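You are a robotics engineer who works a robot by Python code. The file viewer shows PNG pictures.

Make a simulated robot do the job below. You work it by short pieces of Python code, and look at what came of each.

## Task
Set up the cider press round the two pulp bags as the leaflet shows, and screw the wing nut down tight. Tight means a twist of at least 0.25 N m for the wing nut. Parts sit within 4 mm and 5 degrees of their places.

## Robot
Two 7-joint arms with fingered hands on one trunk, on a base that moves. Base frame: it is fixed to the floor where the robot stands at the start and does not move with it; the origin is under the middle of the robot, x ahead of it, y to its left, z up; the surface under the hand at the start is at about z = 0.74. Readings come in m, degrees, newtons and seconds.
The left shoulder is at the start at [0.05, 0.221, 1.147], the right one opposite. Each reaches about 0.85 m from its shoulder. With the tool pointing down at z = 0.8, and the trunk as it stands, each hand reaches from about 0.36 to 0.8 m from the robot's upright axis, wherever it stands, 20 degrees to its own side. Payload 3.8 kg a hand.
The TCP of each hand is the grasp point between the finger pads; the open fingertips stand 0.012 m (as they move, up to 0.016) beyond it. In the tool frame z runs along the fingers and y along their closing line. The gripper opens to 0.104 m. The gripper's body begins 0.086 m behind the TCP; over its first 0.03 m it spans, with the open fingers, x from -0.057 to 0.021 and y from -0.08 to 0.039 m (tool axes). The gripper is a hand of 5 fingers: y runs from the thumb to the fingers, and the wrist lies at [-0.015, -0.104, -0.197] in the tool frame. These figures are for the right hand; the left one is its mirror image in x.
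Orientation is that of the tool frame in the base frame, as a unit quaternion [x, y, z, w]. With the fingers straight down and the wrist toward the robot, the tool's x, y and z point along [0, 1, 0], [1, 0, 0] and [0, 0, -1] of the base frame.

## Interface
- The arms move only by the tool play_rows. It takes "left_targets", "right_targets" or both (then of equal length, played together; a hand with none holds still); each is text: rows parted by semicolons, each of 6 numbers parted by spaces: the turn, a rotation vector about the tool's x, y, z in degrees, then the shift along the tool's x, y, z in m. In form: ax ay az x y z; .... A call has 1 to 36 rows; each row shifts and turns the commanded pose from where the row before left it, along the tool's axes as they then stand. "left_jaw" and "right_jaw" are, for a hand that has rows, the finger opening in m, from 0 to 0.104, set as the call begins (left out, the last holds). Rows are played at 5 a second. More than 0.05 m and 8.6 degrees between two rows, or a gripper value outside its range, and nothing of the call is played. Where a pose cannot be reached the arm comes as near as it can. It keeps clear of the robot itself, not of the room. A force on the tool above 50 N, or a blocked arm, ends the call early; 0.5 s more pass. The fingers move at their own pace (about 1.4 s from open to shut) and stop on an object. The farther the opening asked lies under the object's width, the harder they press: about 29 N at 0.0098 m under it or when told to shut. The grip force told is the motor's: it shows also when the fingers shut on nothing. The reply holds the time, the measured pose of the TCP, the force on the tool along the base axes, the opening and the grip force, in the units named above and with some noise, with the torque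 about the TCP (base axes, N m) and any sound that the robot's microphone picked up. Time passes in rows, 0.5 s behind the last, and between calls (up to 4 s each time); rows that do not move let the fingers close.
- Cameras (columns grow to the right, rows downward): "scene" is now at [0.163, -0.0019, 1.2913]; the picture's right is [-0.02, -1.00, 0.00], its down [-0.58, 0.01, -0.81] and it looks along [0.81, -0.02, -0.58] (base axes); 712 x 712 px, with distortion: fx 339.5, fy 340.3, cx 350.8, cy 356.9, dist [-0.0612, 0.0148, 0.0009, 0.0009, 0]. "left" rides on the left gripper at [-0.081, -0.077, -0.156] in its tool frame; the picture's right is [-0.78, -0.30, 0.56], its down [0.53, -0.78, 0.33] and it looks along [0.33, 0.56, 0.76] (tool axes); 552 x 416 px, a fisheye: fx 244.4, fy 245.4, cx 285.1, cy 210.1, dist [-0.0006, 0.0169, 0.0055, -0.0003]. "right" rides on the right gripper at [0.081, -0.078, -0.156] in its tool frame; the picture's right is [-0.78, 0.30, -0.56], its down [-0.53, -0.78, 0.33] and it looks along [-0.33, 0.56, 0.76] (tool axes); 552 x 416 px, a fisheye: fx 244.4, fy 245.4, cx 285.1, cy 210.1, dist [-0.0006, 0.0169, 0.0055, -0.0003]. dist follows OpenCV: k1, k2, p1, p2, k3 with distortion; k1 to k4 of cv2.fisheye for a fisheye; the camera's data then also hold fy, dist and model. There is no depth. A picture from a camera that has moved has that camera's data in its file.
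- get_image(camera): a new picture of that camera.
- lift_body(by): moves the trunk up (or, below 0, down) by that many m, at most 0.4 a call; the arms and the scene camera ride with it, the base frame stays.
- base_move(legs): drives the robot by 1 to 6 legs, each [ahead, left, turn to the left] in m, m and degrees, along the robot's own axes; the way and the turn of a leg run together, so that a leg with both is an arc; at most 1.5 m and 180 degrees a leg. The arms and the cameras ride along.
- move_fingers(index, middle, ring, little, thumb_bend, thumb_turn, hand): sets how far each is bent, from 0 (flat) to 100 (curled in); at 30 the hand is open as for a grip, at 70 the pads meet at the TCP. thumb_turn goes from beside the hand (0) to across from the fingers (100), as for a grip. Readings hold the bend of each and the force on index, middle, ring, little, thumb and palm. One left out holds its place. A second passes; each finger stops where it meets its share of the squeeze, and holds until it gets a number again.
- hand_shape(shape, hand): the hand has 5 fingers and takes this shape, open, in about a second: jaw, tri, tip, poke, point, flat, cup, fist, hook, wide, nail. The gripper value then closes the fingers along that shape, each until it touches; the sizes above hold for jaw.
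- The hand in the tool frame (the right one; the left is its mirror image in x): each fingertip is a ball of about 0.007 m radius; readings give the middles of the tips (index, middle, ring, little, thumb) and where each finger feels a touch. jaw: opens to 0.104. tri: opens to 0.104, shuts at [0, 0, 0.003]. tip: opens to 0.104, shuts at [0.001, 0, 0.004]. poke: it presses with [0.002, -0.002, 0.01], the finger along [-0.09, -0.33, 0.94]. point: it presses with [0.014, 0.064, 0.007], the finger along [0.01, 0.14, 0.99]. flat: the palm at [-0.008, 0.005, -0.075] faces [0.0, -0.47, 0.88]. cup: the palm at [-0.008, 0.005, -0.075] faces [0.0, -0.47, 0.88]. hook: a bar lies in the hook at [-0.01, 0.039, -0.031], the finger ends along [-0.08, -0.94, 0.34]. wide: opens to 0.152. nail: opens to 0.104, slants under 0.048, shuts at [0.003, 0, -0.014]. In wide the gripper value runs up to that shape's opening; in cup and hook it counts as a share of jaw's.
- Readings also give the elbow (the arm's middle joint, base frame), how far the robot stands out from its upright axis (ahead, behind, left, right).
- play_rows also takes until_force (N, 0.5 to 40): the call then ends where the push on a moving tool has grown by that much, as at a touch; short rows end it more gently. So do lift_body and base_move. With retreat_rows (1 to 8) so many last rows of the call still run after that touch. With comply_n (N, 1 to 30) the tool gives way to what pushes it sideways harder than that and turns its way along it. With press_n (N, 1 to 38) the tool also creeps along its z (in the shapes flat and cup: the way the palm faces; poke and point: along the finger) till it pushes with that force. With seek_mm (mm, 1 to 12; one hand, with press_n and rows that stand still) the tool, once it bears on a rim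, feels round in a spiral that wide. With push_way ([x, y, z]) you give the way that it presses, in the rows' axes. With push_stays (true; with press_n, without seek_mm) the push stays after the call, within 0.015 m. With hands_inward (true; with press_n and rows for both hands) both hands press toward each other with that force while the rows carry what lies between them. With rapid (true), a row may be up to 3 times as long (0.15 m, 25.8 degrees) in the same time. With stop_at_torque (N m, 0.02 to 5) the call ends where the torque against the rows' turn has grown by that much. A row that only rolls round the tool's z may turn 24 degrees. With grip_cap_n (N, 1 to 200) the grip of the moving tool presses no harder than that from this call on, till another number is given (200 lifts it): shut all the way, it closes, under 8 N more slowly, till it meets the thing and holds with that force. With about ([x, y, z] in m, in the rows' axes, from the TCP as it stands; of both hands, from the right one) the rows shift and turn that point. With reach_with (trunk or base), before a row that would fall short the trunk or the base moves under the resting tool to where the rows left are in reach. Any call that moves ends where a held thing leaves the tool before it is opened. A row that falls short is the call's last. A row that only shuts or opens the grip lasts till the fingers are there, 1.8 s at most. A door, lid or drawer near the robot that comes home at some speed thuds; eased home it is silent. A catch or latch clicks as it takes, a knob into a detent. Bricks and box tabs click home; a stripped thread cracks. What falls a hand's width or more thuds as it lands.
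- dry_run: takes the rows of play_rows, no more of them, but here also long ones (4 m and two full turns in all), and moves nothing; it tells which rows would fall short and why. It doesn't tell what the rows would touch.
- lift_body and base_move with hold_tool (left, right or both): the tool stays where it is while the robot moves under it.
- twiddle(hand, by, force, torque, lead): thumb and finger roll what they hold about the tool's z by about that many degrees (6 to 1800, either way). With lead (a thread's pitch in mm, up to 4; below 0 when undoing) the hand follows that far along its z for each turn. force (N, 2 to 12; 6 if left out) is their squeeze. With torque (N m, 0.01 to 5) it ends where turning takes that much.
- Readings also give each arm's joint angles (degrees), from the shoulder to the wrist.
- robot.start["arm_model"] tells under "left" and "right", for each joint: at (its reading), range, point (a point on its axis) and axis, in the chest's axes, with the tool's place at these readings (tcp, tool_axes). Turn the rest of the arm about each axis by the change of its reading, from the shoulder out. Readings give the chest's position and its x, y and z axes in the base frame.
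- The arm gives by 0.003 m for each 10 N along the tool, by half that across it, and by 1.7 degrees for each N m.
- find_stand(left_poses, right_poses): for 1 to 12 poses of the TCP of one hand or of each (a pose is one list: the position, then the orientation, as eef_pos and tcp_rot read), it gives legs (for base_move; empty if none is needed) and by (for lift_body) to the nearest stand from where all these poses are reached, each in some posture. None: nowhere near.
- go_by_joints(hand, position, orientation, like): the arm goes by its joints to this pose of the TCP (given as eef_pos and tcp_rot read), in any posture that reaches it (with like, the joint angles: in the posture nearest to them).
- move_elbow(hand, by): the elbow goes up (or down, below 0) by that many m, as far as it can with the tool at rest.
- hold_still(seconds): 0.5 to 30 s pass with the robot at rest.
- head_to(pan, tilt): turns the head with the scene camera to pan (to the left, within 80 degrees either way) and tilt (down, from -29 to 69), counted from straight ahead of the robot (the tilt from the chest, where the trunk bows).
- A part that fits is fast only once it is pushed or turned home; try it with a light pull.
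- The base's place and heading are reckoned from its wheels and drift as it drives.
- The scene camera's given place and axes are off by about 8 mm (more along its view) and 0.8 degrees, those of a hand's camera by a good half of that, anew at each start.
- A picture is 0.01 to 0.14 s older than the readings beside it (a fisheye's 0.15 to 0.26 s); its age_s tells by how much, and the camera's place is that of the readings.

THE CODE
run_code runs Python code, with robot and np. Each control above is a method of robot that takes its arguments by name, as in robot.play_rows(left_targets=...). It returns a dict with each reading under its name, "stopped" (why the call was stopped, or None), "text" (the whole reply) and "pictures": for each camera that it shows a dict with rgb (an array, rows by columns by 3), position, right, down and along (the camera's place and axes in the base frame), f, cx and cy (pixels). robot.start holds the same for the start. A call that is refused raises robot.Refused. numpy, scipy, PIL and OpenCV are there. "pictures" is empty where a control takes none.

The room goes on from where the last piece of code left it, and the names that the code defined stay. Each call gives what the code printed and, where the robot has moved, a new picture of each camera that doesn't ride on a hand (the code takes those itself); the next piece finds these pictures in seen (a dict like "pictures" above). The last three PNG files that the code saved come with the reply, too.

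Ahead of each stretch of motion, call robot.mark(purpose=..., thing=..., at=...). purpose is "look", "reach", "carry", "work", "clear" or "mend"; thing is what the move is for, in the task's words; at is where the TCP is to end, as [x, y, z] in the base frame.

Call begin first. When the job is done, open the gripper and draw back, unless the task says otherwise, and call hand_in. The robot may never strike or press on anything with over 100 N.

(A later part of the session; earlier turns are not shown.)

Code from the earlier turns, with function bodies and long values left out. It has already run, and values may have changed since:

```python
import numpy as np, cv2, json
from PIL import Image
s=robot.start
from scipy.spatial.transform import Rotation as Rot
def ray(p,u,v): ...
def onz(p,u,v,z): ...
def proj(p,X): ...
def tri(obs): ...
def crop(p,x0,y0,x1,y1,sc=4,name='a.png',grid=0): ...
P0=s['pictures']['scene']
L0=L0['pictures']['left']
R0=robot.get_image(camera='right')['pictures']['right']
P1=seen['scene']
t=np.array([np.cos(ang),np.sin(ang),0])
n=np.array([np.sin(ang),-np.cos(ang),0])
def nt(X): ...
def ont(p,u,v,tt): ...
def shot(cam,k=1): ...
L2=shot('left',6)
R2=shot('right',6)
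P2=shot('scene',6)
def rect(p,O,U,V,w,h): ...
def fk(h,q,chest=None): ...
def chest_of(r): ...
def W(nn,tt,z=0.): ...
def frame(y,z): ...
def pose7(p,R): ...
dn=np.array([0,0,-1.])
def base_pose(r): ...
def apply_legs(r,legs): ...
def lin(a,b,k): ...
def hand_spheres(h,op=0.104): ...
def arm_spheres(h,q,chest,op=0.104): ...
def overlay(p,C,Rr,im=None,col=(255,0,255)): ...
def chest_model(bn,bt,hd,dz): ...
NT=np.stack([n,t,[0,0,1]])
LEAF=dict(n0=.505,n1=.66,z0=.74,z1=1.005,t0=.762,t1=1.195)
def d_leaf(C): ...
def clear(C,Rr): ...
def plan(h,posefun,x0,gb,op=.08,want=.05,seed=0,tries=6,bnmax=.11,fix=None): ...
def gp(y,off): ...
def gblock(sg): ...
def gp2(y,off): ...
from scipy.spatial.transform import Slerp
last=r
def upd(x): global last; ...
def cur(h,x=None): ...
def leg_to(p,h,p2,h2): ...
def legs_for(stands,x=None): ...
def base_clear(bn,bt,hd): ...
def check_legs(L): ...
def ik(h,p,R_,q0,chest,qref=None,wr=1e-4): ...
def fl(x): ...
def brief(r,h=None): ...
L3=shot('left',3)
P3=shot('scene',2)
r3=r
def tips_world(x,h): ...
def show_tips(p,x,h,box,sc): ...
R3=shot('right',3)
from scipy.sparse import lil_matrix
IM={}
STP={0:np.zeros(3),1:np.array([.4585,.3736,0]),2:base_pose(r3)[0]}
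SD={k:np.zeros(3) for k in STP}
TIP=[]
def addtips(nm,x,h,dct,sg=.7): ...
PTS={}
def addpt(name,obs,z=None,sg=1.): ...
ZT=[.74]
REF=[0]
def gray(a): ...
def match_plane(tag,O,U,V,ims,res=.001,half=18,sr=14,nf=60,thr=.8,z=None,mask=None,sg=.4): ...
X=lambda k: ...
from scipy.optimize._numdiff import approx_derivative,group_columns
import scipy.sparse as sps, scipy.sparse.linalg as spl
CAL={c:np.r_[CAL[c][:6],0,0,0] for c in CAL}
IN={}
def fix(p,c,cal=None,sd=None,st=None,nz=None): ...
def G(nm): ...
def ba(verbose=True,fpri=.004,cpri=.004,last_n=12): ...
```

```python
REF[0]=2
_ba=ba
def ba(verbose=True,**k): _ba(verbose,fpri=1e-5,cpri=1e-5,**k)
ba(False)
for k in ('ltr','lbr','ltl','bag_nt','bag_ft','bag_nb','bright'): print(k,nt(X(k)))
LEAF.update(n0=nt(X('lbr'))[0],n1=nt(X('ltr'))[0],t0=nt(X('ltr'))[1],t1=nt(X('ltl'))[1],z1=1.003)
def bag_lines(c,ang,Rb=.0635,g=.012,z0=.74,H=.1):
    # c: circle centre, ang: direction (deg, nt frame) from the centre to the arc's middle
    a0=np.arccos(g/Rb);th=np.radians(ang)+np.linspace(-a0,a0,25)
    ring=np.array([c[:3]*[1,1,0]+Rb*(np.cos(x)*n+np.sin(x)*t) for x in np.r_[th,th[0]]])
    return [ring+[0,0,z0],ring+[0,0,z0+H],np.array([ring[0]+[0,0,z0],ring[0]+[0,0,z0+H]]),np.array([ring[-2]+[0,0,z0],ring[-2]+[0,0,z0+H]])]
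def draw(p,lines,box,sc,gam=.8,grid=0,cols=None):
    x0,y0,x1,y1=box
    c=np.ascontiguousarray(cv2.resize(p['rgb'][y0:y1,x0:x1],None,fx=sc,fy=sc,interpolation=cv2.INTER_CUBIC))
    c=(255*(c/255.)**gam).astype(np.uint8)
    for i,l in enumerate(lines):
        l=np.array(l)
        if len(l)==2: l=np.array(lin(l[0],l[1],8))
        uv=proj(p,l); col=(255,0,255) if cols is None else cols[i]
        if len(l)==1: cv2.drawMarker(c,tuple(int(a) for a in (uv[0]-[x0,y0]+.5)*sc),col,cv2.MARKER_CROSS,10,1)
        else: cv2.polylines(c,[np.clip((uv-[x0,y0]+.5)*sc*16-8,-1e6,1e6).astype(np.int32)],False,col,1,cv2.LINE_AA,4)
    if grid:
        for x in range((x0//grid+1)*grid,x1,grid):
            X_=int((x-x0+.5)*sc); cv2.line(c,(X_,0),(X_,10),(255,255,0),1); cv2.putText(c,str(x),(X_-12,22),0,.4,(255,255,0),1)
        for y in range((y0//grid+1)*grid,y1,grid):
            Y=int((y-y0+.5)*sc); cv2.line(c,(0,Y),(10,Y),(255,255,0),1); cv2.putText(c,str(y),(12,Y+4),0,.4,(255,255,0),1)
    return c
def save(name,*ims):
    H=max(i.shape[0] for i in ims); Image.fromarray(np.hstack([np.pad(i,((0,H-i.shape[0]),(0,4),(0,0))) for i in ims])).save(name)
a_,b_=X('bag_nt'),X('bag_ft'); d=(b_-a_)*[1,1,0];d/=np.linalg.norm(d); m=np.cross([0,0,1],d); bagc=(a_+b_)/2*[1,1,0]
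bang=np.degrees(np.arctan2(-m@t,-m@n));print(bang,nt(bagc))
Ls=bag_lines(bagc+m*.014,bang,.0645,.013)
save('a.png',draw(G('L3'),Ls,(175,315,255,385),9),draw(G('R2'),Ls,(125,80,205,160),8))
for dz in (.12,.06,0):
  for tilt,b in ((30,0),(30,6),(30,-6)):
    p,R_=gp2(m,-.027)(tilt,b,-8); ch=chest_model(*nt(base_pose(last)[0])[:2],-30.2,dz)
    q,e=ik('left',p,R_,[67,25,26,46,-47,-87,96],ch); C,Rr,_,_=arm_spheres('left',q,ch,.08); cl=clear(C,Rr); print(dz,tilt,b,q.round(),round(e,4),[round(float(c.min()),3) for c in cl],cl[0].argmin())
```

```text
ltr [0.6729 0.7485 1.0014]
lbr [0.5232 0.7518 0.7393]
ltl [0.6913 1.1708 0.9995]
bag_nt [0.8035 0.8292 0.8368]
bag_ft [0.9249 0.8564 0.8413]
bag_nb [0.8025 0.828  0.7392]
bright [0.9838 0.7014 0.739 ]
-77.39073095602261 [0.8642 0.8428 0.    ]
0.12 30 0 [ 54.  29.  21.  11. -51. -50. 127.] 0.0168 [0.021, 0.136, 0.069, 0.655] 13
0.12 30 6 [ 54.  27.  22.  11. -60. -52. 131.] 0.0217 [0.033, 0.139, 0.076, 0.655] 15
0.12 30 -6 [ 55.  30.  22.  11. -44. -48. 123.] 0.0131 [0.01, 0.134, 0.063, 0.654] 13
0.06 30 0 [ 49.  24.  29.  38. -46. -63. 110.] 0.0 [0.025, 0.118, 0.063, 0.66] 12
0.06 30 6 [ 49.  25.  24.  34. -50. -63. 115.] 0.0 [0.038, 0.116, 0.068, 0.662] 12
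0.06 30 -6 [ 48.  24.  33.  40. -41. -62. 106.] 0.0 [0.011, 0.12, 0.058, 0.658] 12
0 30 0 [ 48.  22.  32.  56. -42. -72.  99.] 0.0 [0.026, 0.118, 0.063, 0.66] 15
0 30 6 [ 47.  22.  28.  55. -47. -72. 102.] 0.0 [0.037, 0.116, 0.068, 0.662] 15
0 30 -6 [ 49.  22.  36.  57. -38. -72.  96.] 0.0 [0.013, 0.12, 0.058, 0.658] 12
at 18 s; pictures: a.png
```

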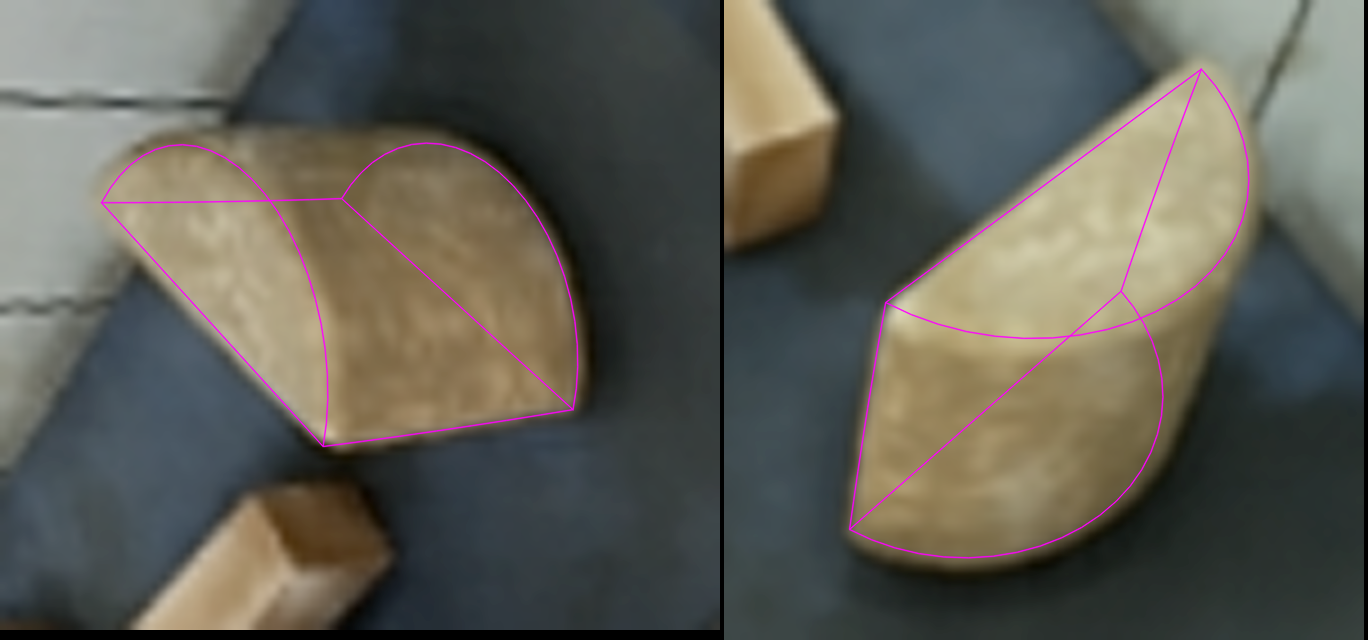

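```python
UP=np.array([0,0,1.])
def mkpath(p0,R0,wps,v=.2,w=38,blend=.04,acc=2,vend=None):
    """poses at 5 Hz through waypoints (p,R), corners rounded, eased at both ends"""
    P=[np.array(p0)]+[np.array(a) for a,_ in wps];Rs=Rot.from_matrix([R0]+[b for _,b in wps])
    T=[0]
    for i in range(len(wps)):
        vi=v[i] if hasattr(v,'__len__') else v
        T.append(T[-1]+max(np.linalg.norm(P[i+1]-P[i])/vi,np.degrees((Rs[i].inv()*Rs[i+1]).magnitude())/w,1e-3))
    k=0.2*acc if blend else 0.
    tot=T[-1]+k;N=max(1,int(np.ceil(tot/.2-1e-6)));sl=Slerp(T,Rs);P=np.array(P);out=[]
    for j in range(1,N+1):
        tt=np.clip(j*tot/N-np.linspace(0,k,9),0,T[-1])
        out.append((np.array([np.interp(tt,T,P[:,c]).mean() for c in range(3)]),sl(tt).mean().as_matrix()))
    return out
def to_rows(p0,R0,poses):
    rows=[];p,R_=p0,R0
    for q,Q in poses:
        rv=np.degrees(Rot.from_matrix(R_.T@Q).as_rotvec());sh=R_.T@(q-p)
        rows.append(' '.join([f'{x:.3f}' for x in rv]+[f'{x:.5f}' for x in sh]));p,R_=q,Q
    return rows
ZR='0 0 0 0 0 0'
def simulate(h,poses,q0=None,chest=None,op=.104,show=True,extra=None):
    q=np.array(last[h+'_joint angles'] if q0 is None else q0,float);chest=chest_of(last) if chest is None else chest;mn=None;emax=0;Q=[]
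    for p,R_ in poses:
        q,e=ik(h,p,R_,q,chest);C,Rr,_,_=arm_spheres(h,q,chest,op);cl=np.array([c.min() for c in clear(C,Rr)]+([extra(C,Rr)] if extra else []));mn=cl if mn is None else np.minimum(mn,cl);emax=max(emax,e);Q.append(q)
    if show: print('sim',len(poses),'rows; end q',q.round(),'err',round(emax,4),'clear leaf/wall/table/spindle',mn.round(3))
    return np.array(Q)
def move(h,wps,jaw=None,v=.2,w=38,acc=2,dry=False,still=0,quiet=False,start=None,**kw):
    p0,R0=cur(h) if start is None else start;poses=mkpath(p0,R0,wps,v,w,acc=acc);rows=to_rows(p0,R0,poses)+[ZR]*still
    if dry:
        o=robot.dry_run(**{h+'_targets':';'.join(rows[:36])});print('dry:',o['text']);return poses
    for i in range(0,len(rows),36):
        a={h+'_targets':';'.join(rows[i:i+36])}
        if jaw is not None and i==0:a[h+'_jaw']=jaw
        x=upd(robot.play_rows(**a,**kw))
        if x['stopped']:break
    if not quiet:
        brief(x,h);p,R_=cur(h);print('   off target mm',(NT@(p-wps[-1][0])*1e3).round(1),'deg',round(np.degrees(Rot.from_matrix(R_@wps[-1][1].T).magnitude()),2))
    return x
def gbag(tilt=25,b=5,off=.027,z=.817):
    R_=Rot.from_rotvec(d*np.radians(b)).as_matrix()@frame(m,dn*np.cos(np.radians(tilt))+d*np.sin(np.radians(tilt)))
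    return bagc-m*.025-d*off+[0,0,z],R_
pg,Rg=gbag()
ch=chest_model(*nt(base_pose(last)[0])[:2],-30.2,.02)
p0,R0=cur('left');p0=p0-[0,0,.1]
pre=pg-Rg[:,2]*.075-t*.0
wps=[(W(.76,.66,.96),Slerp([0,1],Rot.from_matrix([R0,Rg]))(.75).as_matrix()),(pre,Rg)]
Q=simulate('left',mkpath(p0,R0,wps+[(pg,Rg)]),q0=[39,19,-3,115,20,-107,11],chest=ch);print(Q[::3].round())
for sw in (-30,0,30):
    q,e=ik('left',pg,Rg,Q[-1]+[0,0,sw,0,-sw,0,0],ch);C,Rr,_,_=arm_spheres('left',q,ch,.08);print(q.round(),clear(C,Rr)[0].min())
```

```text
sim 22 rows; end q [ 61.  29.  14.  25. -44. -74. 118.] err 0.0 clear leaf/wall/table/spindle [0.03  0.087 0.062 0.662]
[[  38.   20.   -3.  115.   18. -106.   12.]
 [  33.   20.    1.  118.    8. -103.   23.]
 [  30.   20.    4.  117.   -5. -101.   36.]
 [  30.   20.    7.  111.  -17. -100.   50.]
 [  34.   19.    9.  102.  -28. -100.   66.]
 [  38.   20.   14.   86.  -36.  -98.   83.]
 [  47.   25.   18.   59.  -40.  -90.  103.]
 [  61.   29.   14.   25.  -44.  -74.  118.]]
[ 61.  36. -15.  25. -16. -77. 123.] 0.03982503120719742
[ 61.  29.  14.  25. -44. -74. 118.] 0.045929567316123854
[ 65.  23.  43.  25. -73. -69. 115.] 0.05238695541170249
at 18 s; pictures: none, as the robot has not moved
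```

```python
robot.mark(purpose='reach',thing='pulp bag',at=fl(pg))
r=upd(robot.lift_body(by=-0.15))
r=upd(robot.hand_shape(shape='tri',hand='left'))
print(r['left_fingertips'],r['left_bend'],r['chest position'],r['chest axes'],r['trunk travel left (down, up)'],r['stands out'])
def reg(nm,cam,k=2):
    p=shot(cam,k); IM[nm]=(p,cam,REF[0]); RD[nm]=last; return G(nm)
RD={}
pre=pg+[0,0,.07]-t*.005
p0,R0=cur('left')
wps=[(W(.77,.68,.93),Slerp([0,1],Rot.from_matrix([R0,Rg]))(.8).as_matrix()),(pre,Rg)]
Q=simulate('left',mkpath(p0,R0,wps+[(pg,Rg)]))
move('left',wps+[(pg,Rg)],dry=True);
```

```text
[[-0.008, 0.0576, 0.0033], [0.0087, 0.0589, 0.0035], [0.0252, -0.0079, -0.0505], [0.0363, -0.0091, -0.0557], [-0.0003, -0.0595, 0.0022]] [31.0, 30.0, 92.0, 92.0, 30.0, 97.0] [0.3623, 0.3001, 1.121] [[0.2694, -0.9464, -0.1783], [0.9618, 0.2738, 0.0], [0.0488, -0.1714, 0.984]] [-0.195, 0.262] [0.646, 0.387, 0.409, 0.388]
sim 22 rows; end q [ 56.  31.  12.  46. -35. -85. 109.] err 0.0 clear leaf/wall/table/spindle [0.039 0.087 0.062 0.662]
dry: every row is in reach
left fingertips at the last pose, as now bent (base frame): [[1.209, 0.043, 0.822], [1.197, 0.053, 0.814], [1.128, 0.012, 0.851], [1.118, 0.017, 0.85], [1.142, -0.052, 0.81]]
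at 21 s; pictures: scene
```

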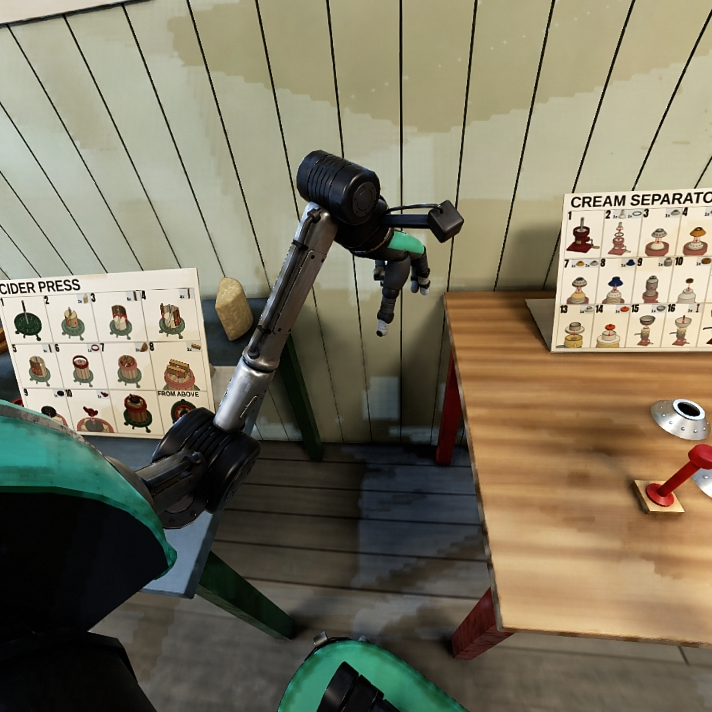

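```python
TRS=[]
def note_trunk(x):
    p,h=base_pose(x);c,cR=chest_of(x);TRS.append((round(-.225-x['trunk travel left (down, up)'][0],3),round(float((Rot.from_euler('z',-h,degrees=True).apply(c-p))[0]),4),c[2],round(float(np.degrees(np.arcsin(-cR[2,0]))),1)))
    TRS.sort()
for x in (s,r3,last): note_trunk(x)
print(TRS)
reg('P4','scene');reg('L4','left')
r=move('left',wps)
reg('L5','left');reg('P5','scene')
Ls=bag_lines(bagc+m*.012,bang,.067,.011)
tipsg=[[pg+Rg@np.array(v)] for v in ([-.008,.032,.004],[.009,.032,.004],[0,-.032,.003])]
save('a.png',draw(G('L5'),Ls+tipsg,(150,130,420,400),4,grid=20),draw(G('P5'),Ls,(150,200,330,400),4))
print(r['left_elbow'])
```

```text
[(-0.03, 0.0191, np.float64(1.121), 10.3), (0.0, 0.0109, np.float64(1.1521), 8.1), (0.12, -0.0223, np.float64(1.2734), 2.0)]
t 25.8 stopped None base [0.0358 0.4773] -30.200000000000003 chest [0.3644, 0.2997, 1.1206]
left nt [0.8445 0.8106 0.8861] F [1.2, -0.1, -0.2] M [0.01, -0.02, 0.01] w 0.1023 g 0.1 [0.0, 0.0, 0.0, 0.0, 0.0, 0.0] q [59.6, 31.2, 13.0, 53.0, -36.4, -92.8, 102.0]
  * left joints allow a turn about the tool's z of [190.0, -20.0]
   off target mm [ 1.2  3.2 -0.9] deg 0.29
[0.7938, 0.1634, 0.973]
at 26 s; pictures: scene, a.png
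```

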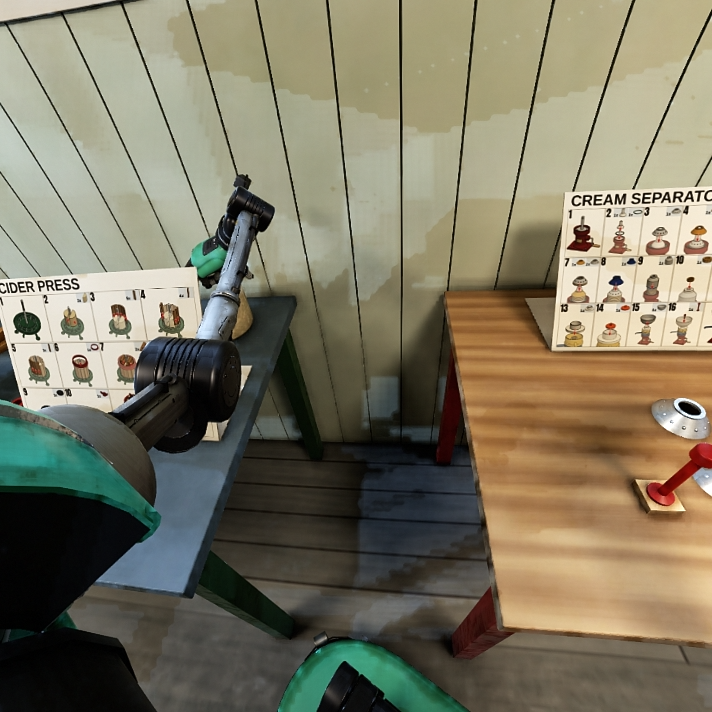

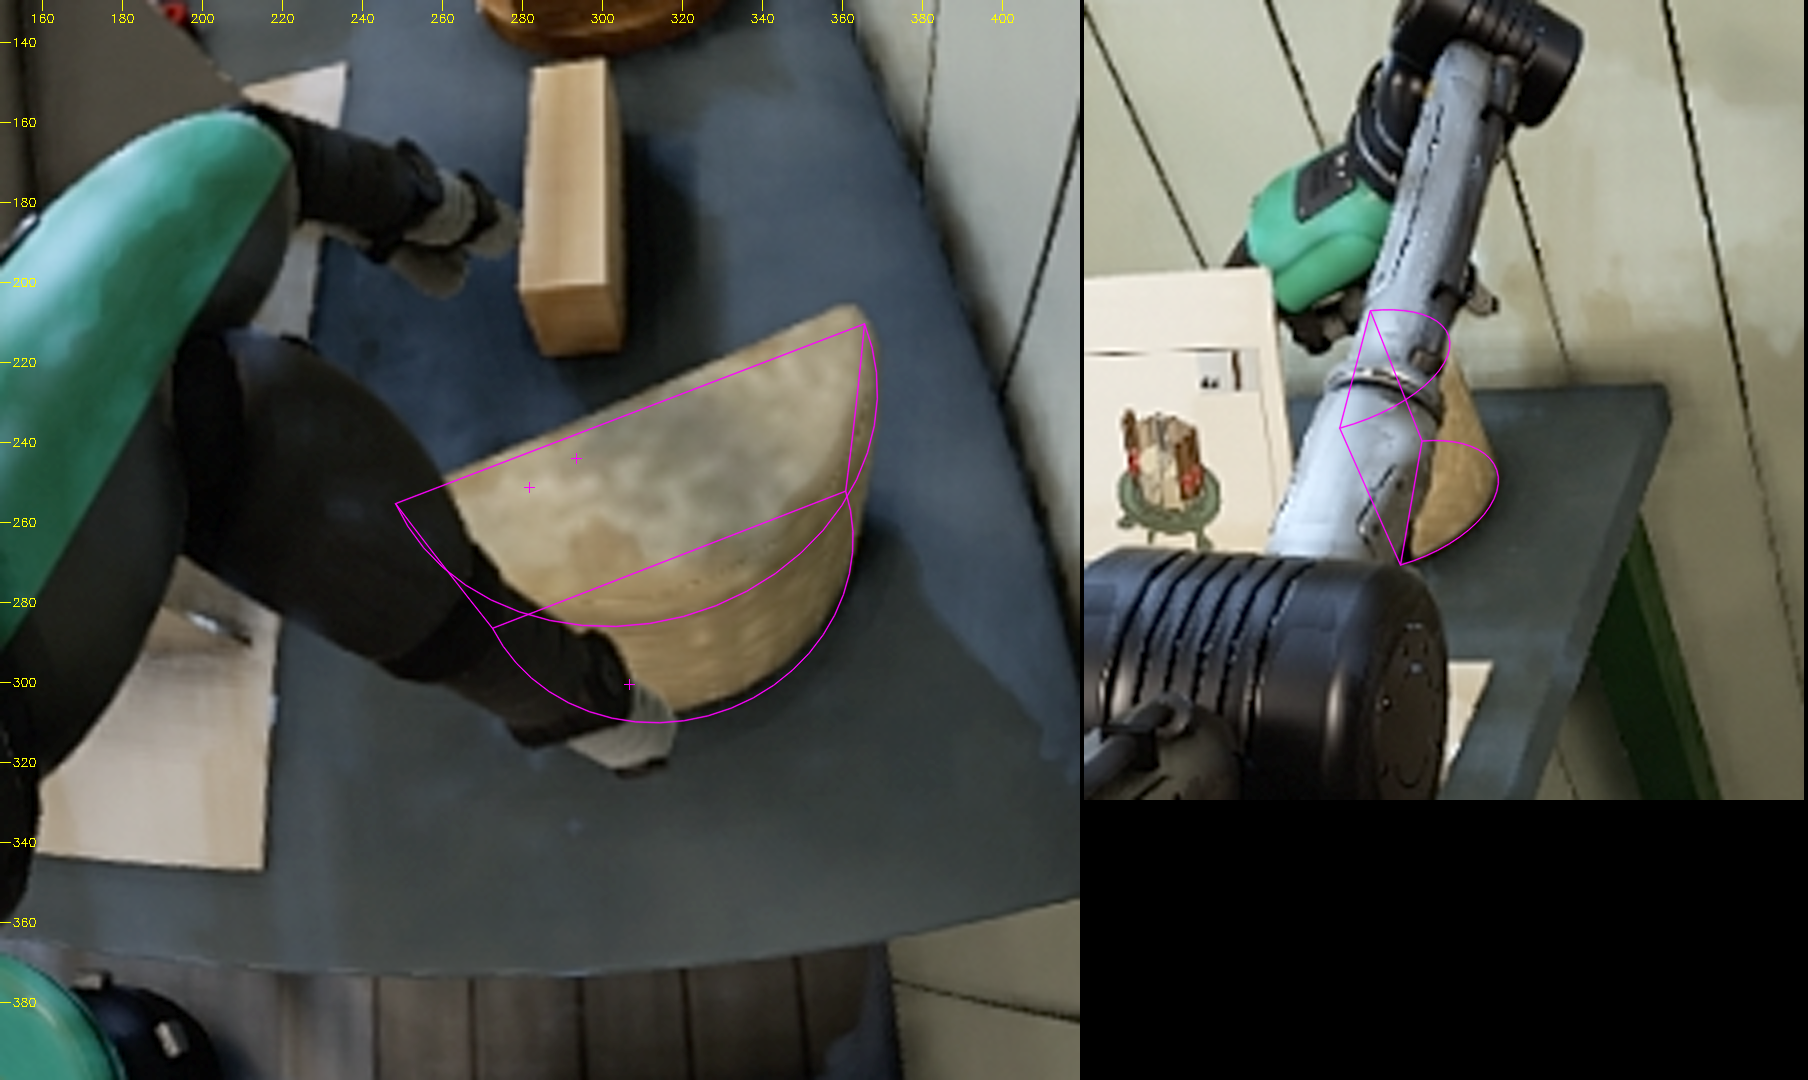

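```python
bagc=bagc+m*.0025-d*.001
pg,Rg=gbag()
r=move('left',[(pg,Rg)],v=.1,jaw=.09)
r=upd(robot.play_rows(left_targets=ZR,left_jaw=0.0,grip_cap_n=28));brief(r,'left');print(r['left_fingertips'])
reg('L6','left')
robot.mark(purpose='carry',thing='pulp bag',at=fl(pg+[0,0,.03]))
r=move('left',[(pg+[0,0,.03],Rg)],v=.08,still=2)
reg('L7','left');print(r['left_fingertips'])
Ls=bag_lines(bagc+m*.012,bang,.067,.011)
save('a.png',draw(G('L6'),Ls,(190,150,440,380),3.5,grid=20),draw(G('L7'),[l+[0,0,.03] for l in Ls],(190,150,440,380),3.5))
save('b.png',draw(G('L5'),[],(0,0,552,416),2.5))
```

```text
t 27.5 stopped None base [0.0358 0.4772] -30.200000000000003 chest [0.362, 0.3008, 1.1203]
left nt [0.8412 0.8132 0.8328] F [2.5, -3.6, 26.7] M [1.12, 0.69, -0.02] w 0.0883 g 0.1 [0.0, 0.0, 26.0, 0.0, 0.0, 0.0] q [56.9, 30.3, 13.1, 47.1, -37.4, -86.9, 107.2]
  * left_touch [None, None, [0.0319, 0.0225, -0.0291], None, None]
  * left joints allow a turn about the tool's z of [120.0, -20.0]
   off target mm [-0.6 -1.5 15.8] deg 1.46
t 29.4 stopped None base [0.0358 0.4773] -30.200000000000003 chest [0.3622, 0.3008, 1.1201]
left nt [0.8407 0.815  0.8324] F [2.2, -1.5, 24.3] M [1.03, 0.7, -0.06] w 0.0479 g 28.0 [8.2, 7.4, 26.9, 0.0, 16.6, 0.0] q [57.1, 30.3, 13.0, 46.9, -37.4, -87.0, 107.1]
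  * left_mean force [2.57, -3.72, 25.12]
  * left_touch [[-0.0093, 0.0255, 0.0032], [0.008, 0.0247, 0.0035], [0.0321, 0.022, -0.0298], None, [-0.0014, -0.0289, 0.0033]]
  * right_mean force [-0.01, -0.19, 0.09]
  * left joints allow a turn about the tool's z of [120.0, -20.0]
[[-0.0091, 0.0302, 0.0043], [0.0096, 0.0294, 0.0041], [0.0261, -0.0075, -0.0568], [0.0353, -0.0081, -0.0638], [-0.0002, -0.0331, 0.0034]]
t 30.7 stopped None base [0.0358 0.4773] -30.200000000000003 chest [0.364, 0.301, 1.1204]
left nt [0.8411 0.8154 0.8332] F [0.2, 2.0, 2.6] M [0.45, 0.15, -0.07] w 0.0398 g 27.8 [12.8, 12.1, 9.3, 0.0, 24.8, 0.1] q [55.4, 30.3, 14.7, 50.3, -35.8, -87.5, 106.3]
  * left_mean force [0.71, 2.28, 2.76]
  * left_touch [[-0.0077, 0.0248, 0.004], [0.0089, 0.0241, 0.0026], [0.032, 0.0175, -0.0301], None, [-0.0003, -0.0285, 0.0034]]
  * right_mean force [-0.25, 0.02, -0.26]
  * left joints allow a turn about the tool's z of [120.0, -20.0]
   off target mm [ -0.7   0.7 -13.8] deg 0.57
[[-0.0078, 0.0291, 0.0034], [0.0101, 0.0281, 0.0031], [0.0262, -0.0054, -0.0639], [0.0372, -0.0059, -0.0698], [0.0005, -0.0341, 0.0032]]
at 31 s; pictures: scene, a.png, b.png
```

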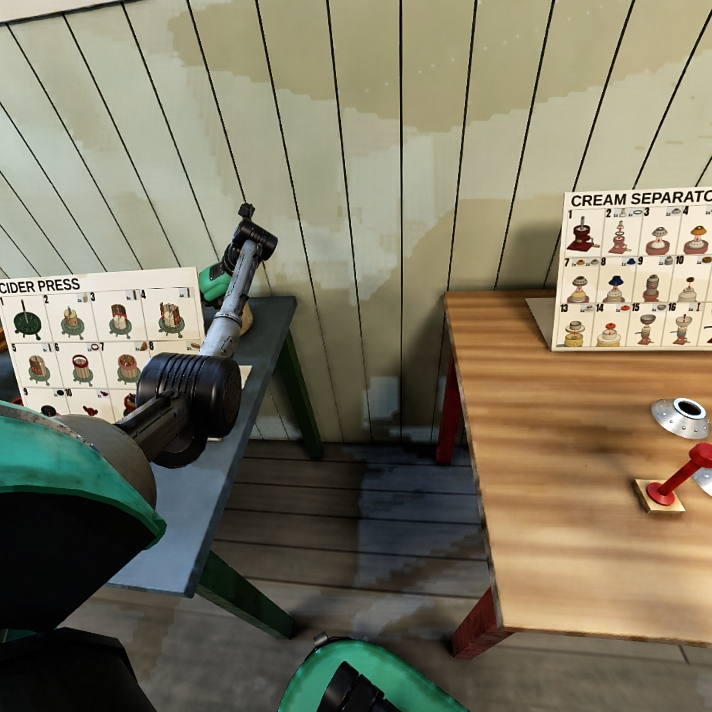

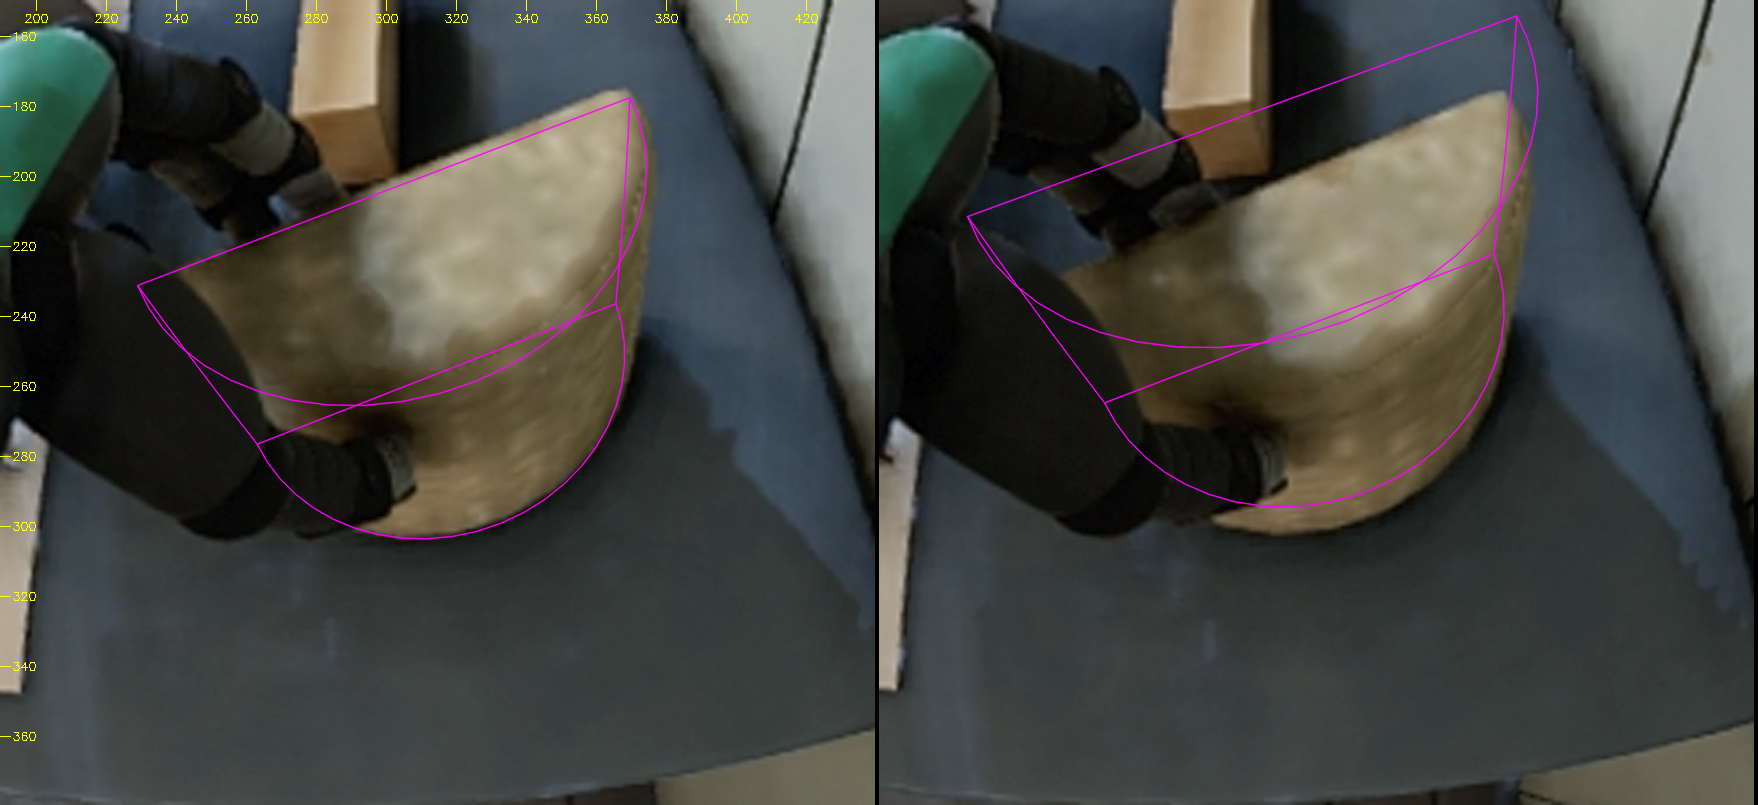

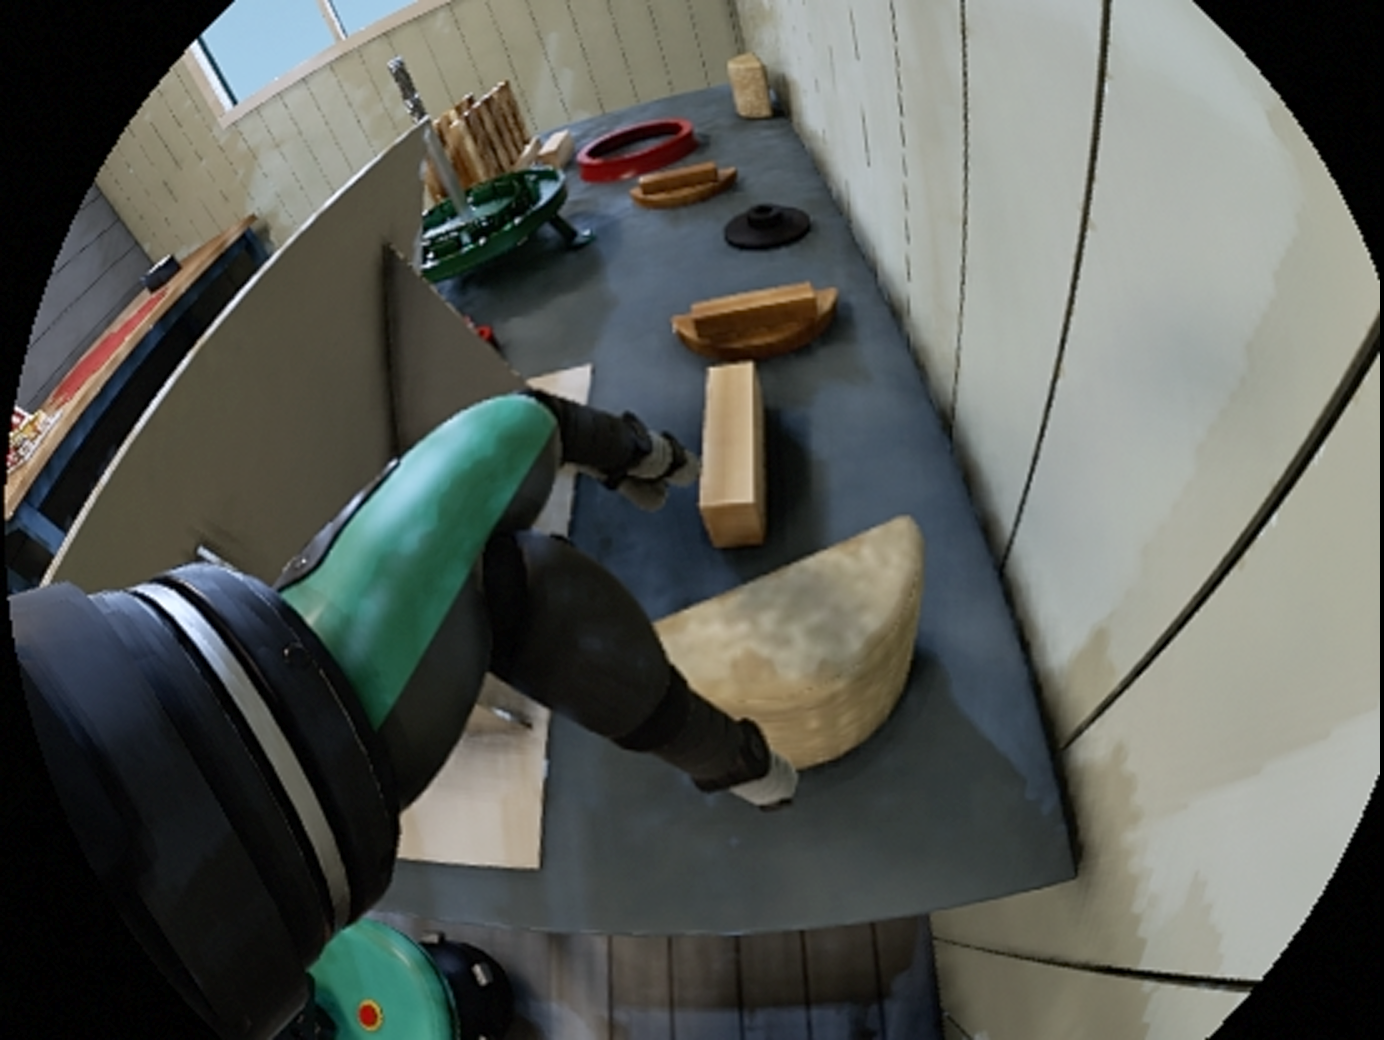

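```python
for nm in ('L6','L7'):
    x=RD[nm];p,R_=cur('left',x)
    for i,v in enumerate(x['left_touch']):
        if v is not None:
            w_=p+R_@np.array(v);print(nm,i,'z',round(w_[2],4),'along',round((w_-bagc)@d,4),'across',round((w_-bagc)@m,4))
print(last['left_bend'])
save('a.png',draw(G('L7'),[],(220,160,400,320),7,grid=10,gam=.6))
```

```text
L6 0 z 0.8362 along -0.0183 across 0.0008
L6 1 z 0.8287 along -0.0339 across 0.0008
L6 2 z 0.8486 along -0.0696 across -0.0042
L6 4 z 0.8267 along -0.0254 across -0.0529
L7 0 z 0.8348 along -0.0189 across 0.0006
L7 1 z 0.829 along -0.0345 across 0.0004
L7 2 z 0.8482 along -0.0693 across -0.0078
L7 4 z 0.828 along -0.0257 across -0.0523
[53.0, 55.0, 100.0, 100.0, 55.0, 100.0]
at 31 s; pictures: a.png
```

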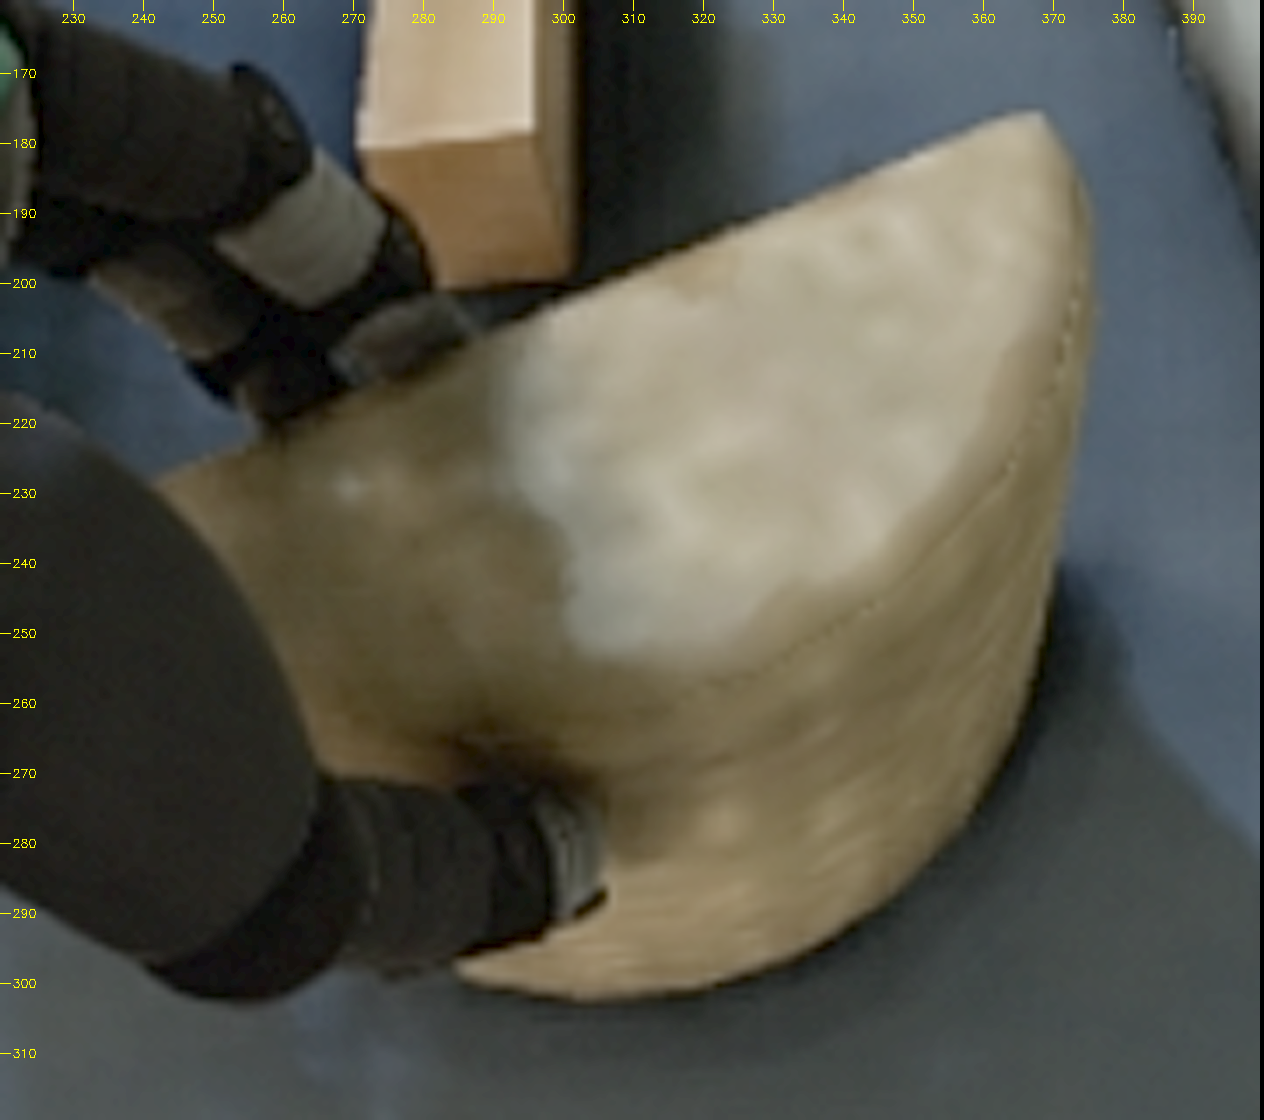

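```python
p,R_=cur('left')
robot.mark(purpose='carry',thing='pulp bag',at=fl(p+[0,0,.035]))
r=move('left',[(p+[0,0,.035],R_)],v=.08,still=2)
reg('L8','left');print(r['left_fingertips'])
save('a.png',draw(G('L7'),[],(220,160,400,320),4.5,grid=10,gam=.6),draw(G('L8'),[],(220,160,400,320),4.5,grid=10,gam=.6))
```

```text
t 32.8 stopped None base [0.0358 0.4773] -30.200000000000003 chest [0.3648, 0.3006, 1.1197]
left nt [0.8422 0.8144 0.8675] F [-0.1, 0.8, -6.1] M [0.15, 0.14, 0.02] w 0.0398 g 28.4 [13.1, 12.1, 4.2, 0.1, 24.5, 0.0] q [56.8, 30.8, 14.9, 54.3, -35.7, -91.1, 103.2]
  * left_mean force [0.06, -0.03, -6.52]
  * left_touch [[-0.008, 0.0252, 0.0044], [0.0088, 0.0224, 0.0027], [0.0321, 0.0133, -0.0332], None, [-0.0003, -0.0295, 0.004]]
  * right_mean force [-0.22, -0.06, 0.09]
  * left joints allow a turn about the tool's z of [190.0, -30.0]
   off target mm [ 1.1 -1.  -0.7] deg 0.88
[[-0.0078, 0.0291, 0.0034], [0.0099, 0.0283, 0.0038], [0.0267, -0.0042, -0.0649], [0.0365, -0.0058, -0.071], [0.0005, -0.0341, 0.0032]]
at 33 s; pictures: scene, a.png
```

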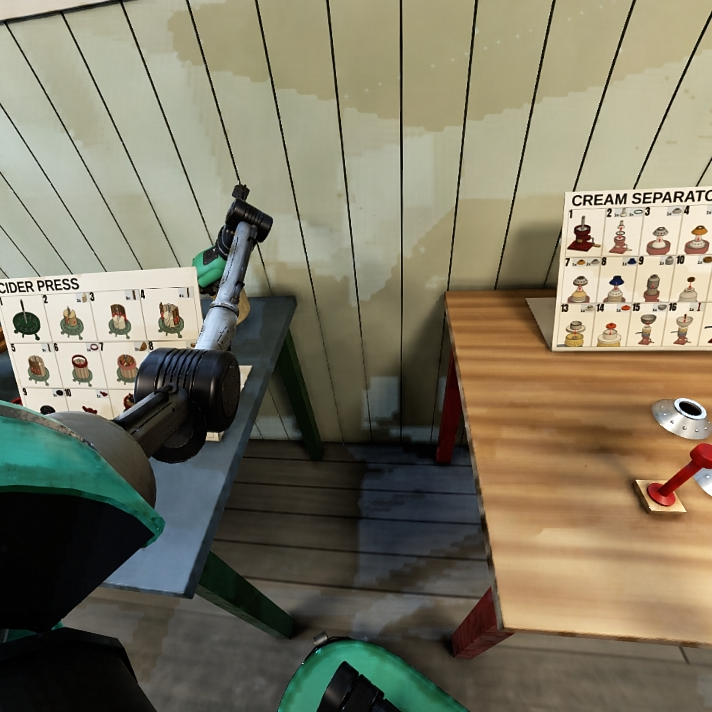

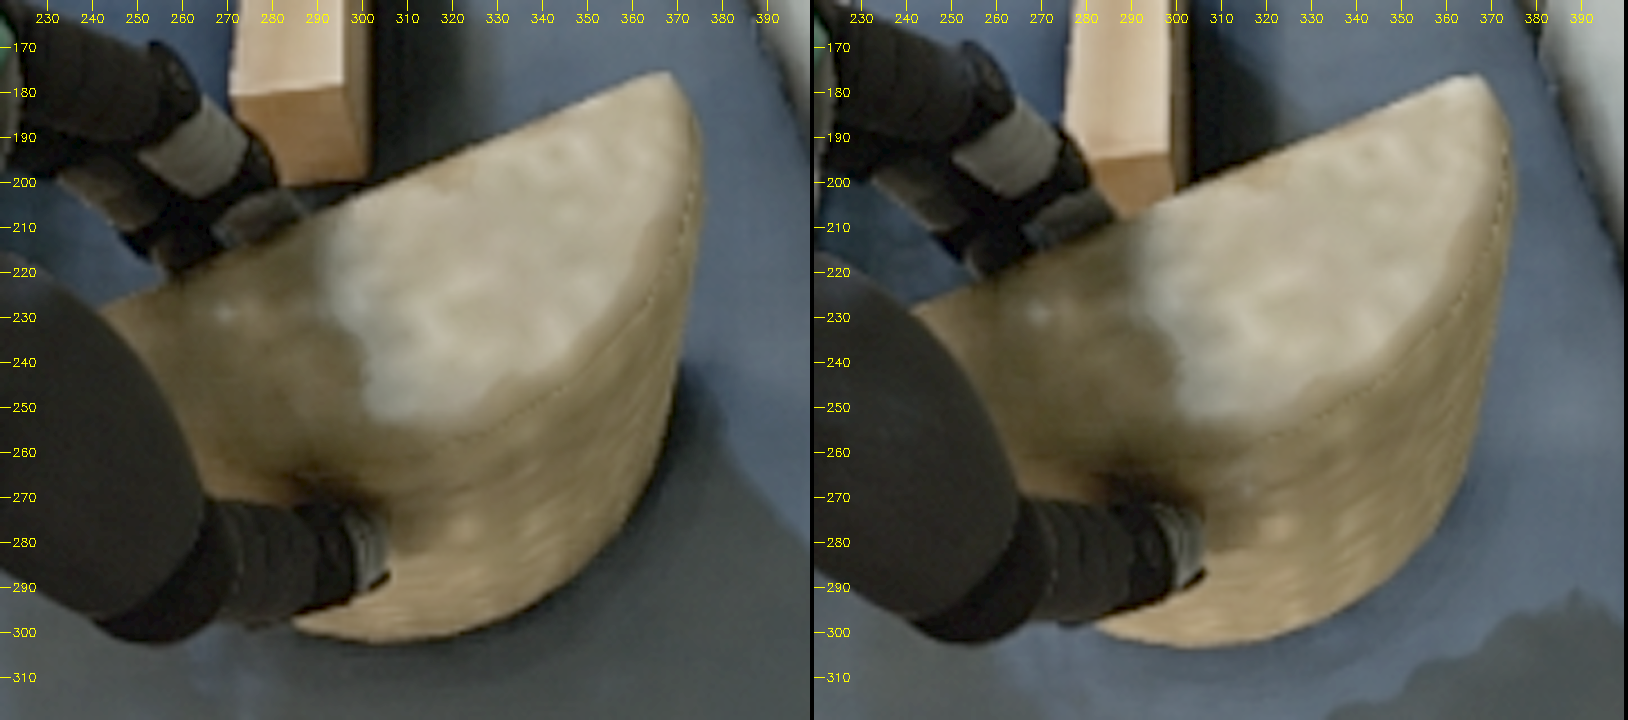

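```python
p7,R7=cur('left',RD['L7']); BAG1=dict(c=R7.T@(bagc+m*.012+[0,0,.74]-p7),m=R7.T@m,up=R7.T@UP)
for nm,(u,v,z) in dict(bag2=(304,47,.74),bag2b=(309,46,.74),hoop=(255,61,.755),board2=(273,78,.745),plate=(307,91,.748),board1=(302,131,.75),block2=(221,64,.74)).items(): print(nm,nt(onz(G('L5'),u,v,z)))
addpt('sptop',[('L5',158,23.7)]);addpt('ltl',[('L5',171,46.5)])
addpt('bright',[('L5',430,351),('P4',297,297)])
match_plane('lb',X('ltl'),X('ltr')-X('ltl'),X('lbr')-X('ltr'),['P4','P2','L2','P0','L0'],half=22,nf=30)
ba();print(nt(X('sptop')))
print('bag2',nt(onz(G('P0'),205,247.5,.74)),nt(onz(G('P1'),675,248,.74)),nt(onz(G('P2'),92,329,.74)))
print('rack',nt(onz(G('P0'),106,291,.74)),nt(onz(G('P0'),81.5,269,.74)))
TR={'dz':[-0.225,-.03,0,0.12,0.231],'x':[0.07,.0191,0.0109,-0.02,-0.03],'z':[0.925,1.121,1.1521,1.2736,1.385],'pitch':[22,10.3,8.1,2.0,0.0]}
sp=X('sptop')*[1,1,0]
def place_pose(B,c,mdir):
    Mw=np.stack([np.cross(mdir,UP),mdir,UP],1);Mt=np.stack([np.cross(B['m'],B['up']),B['m'],B['up']],1)
    R_=Mw@Mt.T;return c-R_@B['c'],R_
pp,Rp=place_pose(BAG1,sp+[0,0,.80],t);print(nt(pp))
for st in [(0,1.15,-10),(0,1.25,0),(0,1.35,0),(0,1.35,-15),(0,1.45,0),(0,1.45,-20)]:
  for dz in (.1,):
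    ch=chest_model(*st,dz);q,e=ik('left',pp,Rp,[40,30,10,90,-30,-85,90],ch);C,Rr,_,_=arm_spheres('left',q,ch,.05);print(st,dz,q.round(),round(e,4),[round(float(c.min()),3) for c in clear(C,Rr)])
```

```text
bag2 [0.976  1.8278 0.74  ]
bag2b [0.9988 1.8295 0.74  ]
hoop [0.7608 1.7278 0.755 ]
board2 [0.8269 1.5073 0.745 ]
plate [0.9189 1.3448 0.748 ]
board1 [0.8802 1.151  0.75  ]
block2 [0.5809 1.8971 0.74  ]
lb {'P4': 0, 'P2': 27, 'L2': 26, 'P0': 27, 'L0': 27}
scene [ 4.29  0.18 10.47  0.39  0.89  0.45 -0.    0.   -0.  ] +- [1.  0.9 0.7 0.1 0.1 0.1 0.  0.  0. ]
left [ 5.25  7.88 -8.19 -0.1  -0.1   0.41 -0.   -0.   -0.  ] +- [0.6 0.6 1.  0.1 0.1 0.1 0.  0.  0. ]
right [ 0.56  2.16 -6.71  0.18 -0.04 -0.04  0.   -0.    0.  ] +- [0.7 0.7 1.2 0.1 0.1 0.1 0.  0.  0. ]
cost 108.8 table z 0.7372 {0: [-4.4, 13.3, -1.2], 1: [0.5, -2.2, -0.5], 2: [0.0, -0.0, 0.0]}
{'P0': (90, 0.07), 'P1': (2, 2.72), 'P2': (85, 0.07), 'P3': (81, 0.06), 'R2': (34, 0.16), 'L3': (52, 0.1), 'L2': (73, 0.06), 'L5': (3, 0.39), 'P4': (28, 0.07), 'L0': (72, 0.09), 'R3': (45, 0.06), 'R0': (9, 0.08)}
tips [0.5, 0.6, 1.6, 1.0, 1.0, 0.2, 1.1, 1.6, 0.9, 0.3, 0.5, 0.6, 0.7, 0.3, 1.5, 1.1, 0.5, 1.5]
[0.5564 1.4651 1.0494]
bag2 [0.9627 1.8624 0.74  ] [0.9792 1.8496 0.74  ] [0.9568 1.8666 0.74  ]
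rack [0.4102 1.6627 0.74  ] [0.4213 2.0369 0.74  ]
[0.5289 1.429  0.8932]
(0, 1.15, -10) 0.1 [  9.  11.  -5. 106. -35. -97. 104.] 0.0 [0.197, 0.423, 0.136, -0.007]
(0, 1.25, 0) 0.1 [  24.    3.  -29.   91.  -37. -104.  114.] 0.0 [0.197, 0.423, 0.136, -0.007]
(0, 1.35, 0) 0.1 [  28.  -11.  -33.   78.  -45. -105.  120.] 0.0 [0.197, 0.423, 0.136, -0.007]
(0, 1.35, -15) 0.1 [  19.   -3.  -21.   93.  -48. -110.  117.] 0.0 [0.197, 0.423, 0.136, -0.007]
(0, 1.45, 0) 0.1 [  41.  -20.  -46.   55.  -32. -109.  136.] 0.0 [0.197, 0.423, 0.136, -0.007]
(0, 1.45, -20) 0.1 [  25.  -11.  -22.   80.  -51. -113.  125.] 0.0 [0.197, 0.423, 0.136, -0.007]
at 33 s; pictures: none, as the robot has not moved
```

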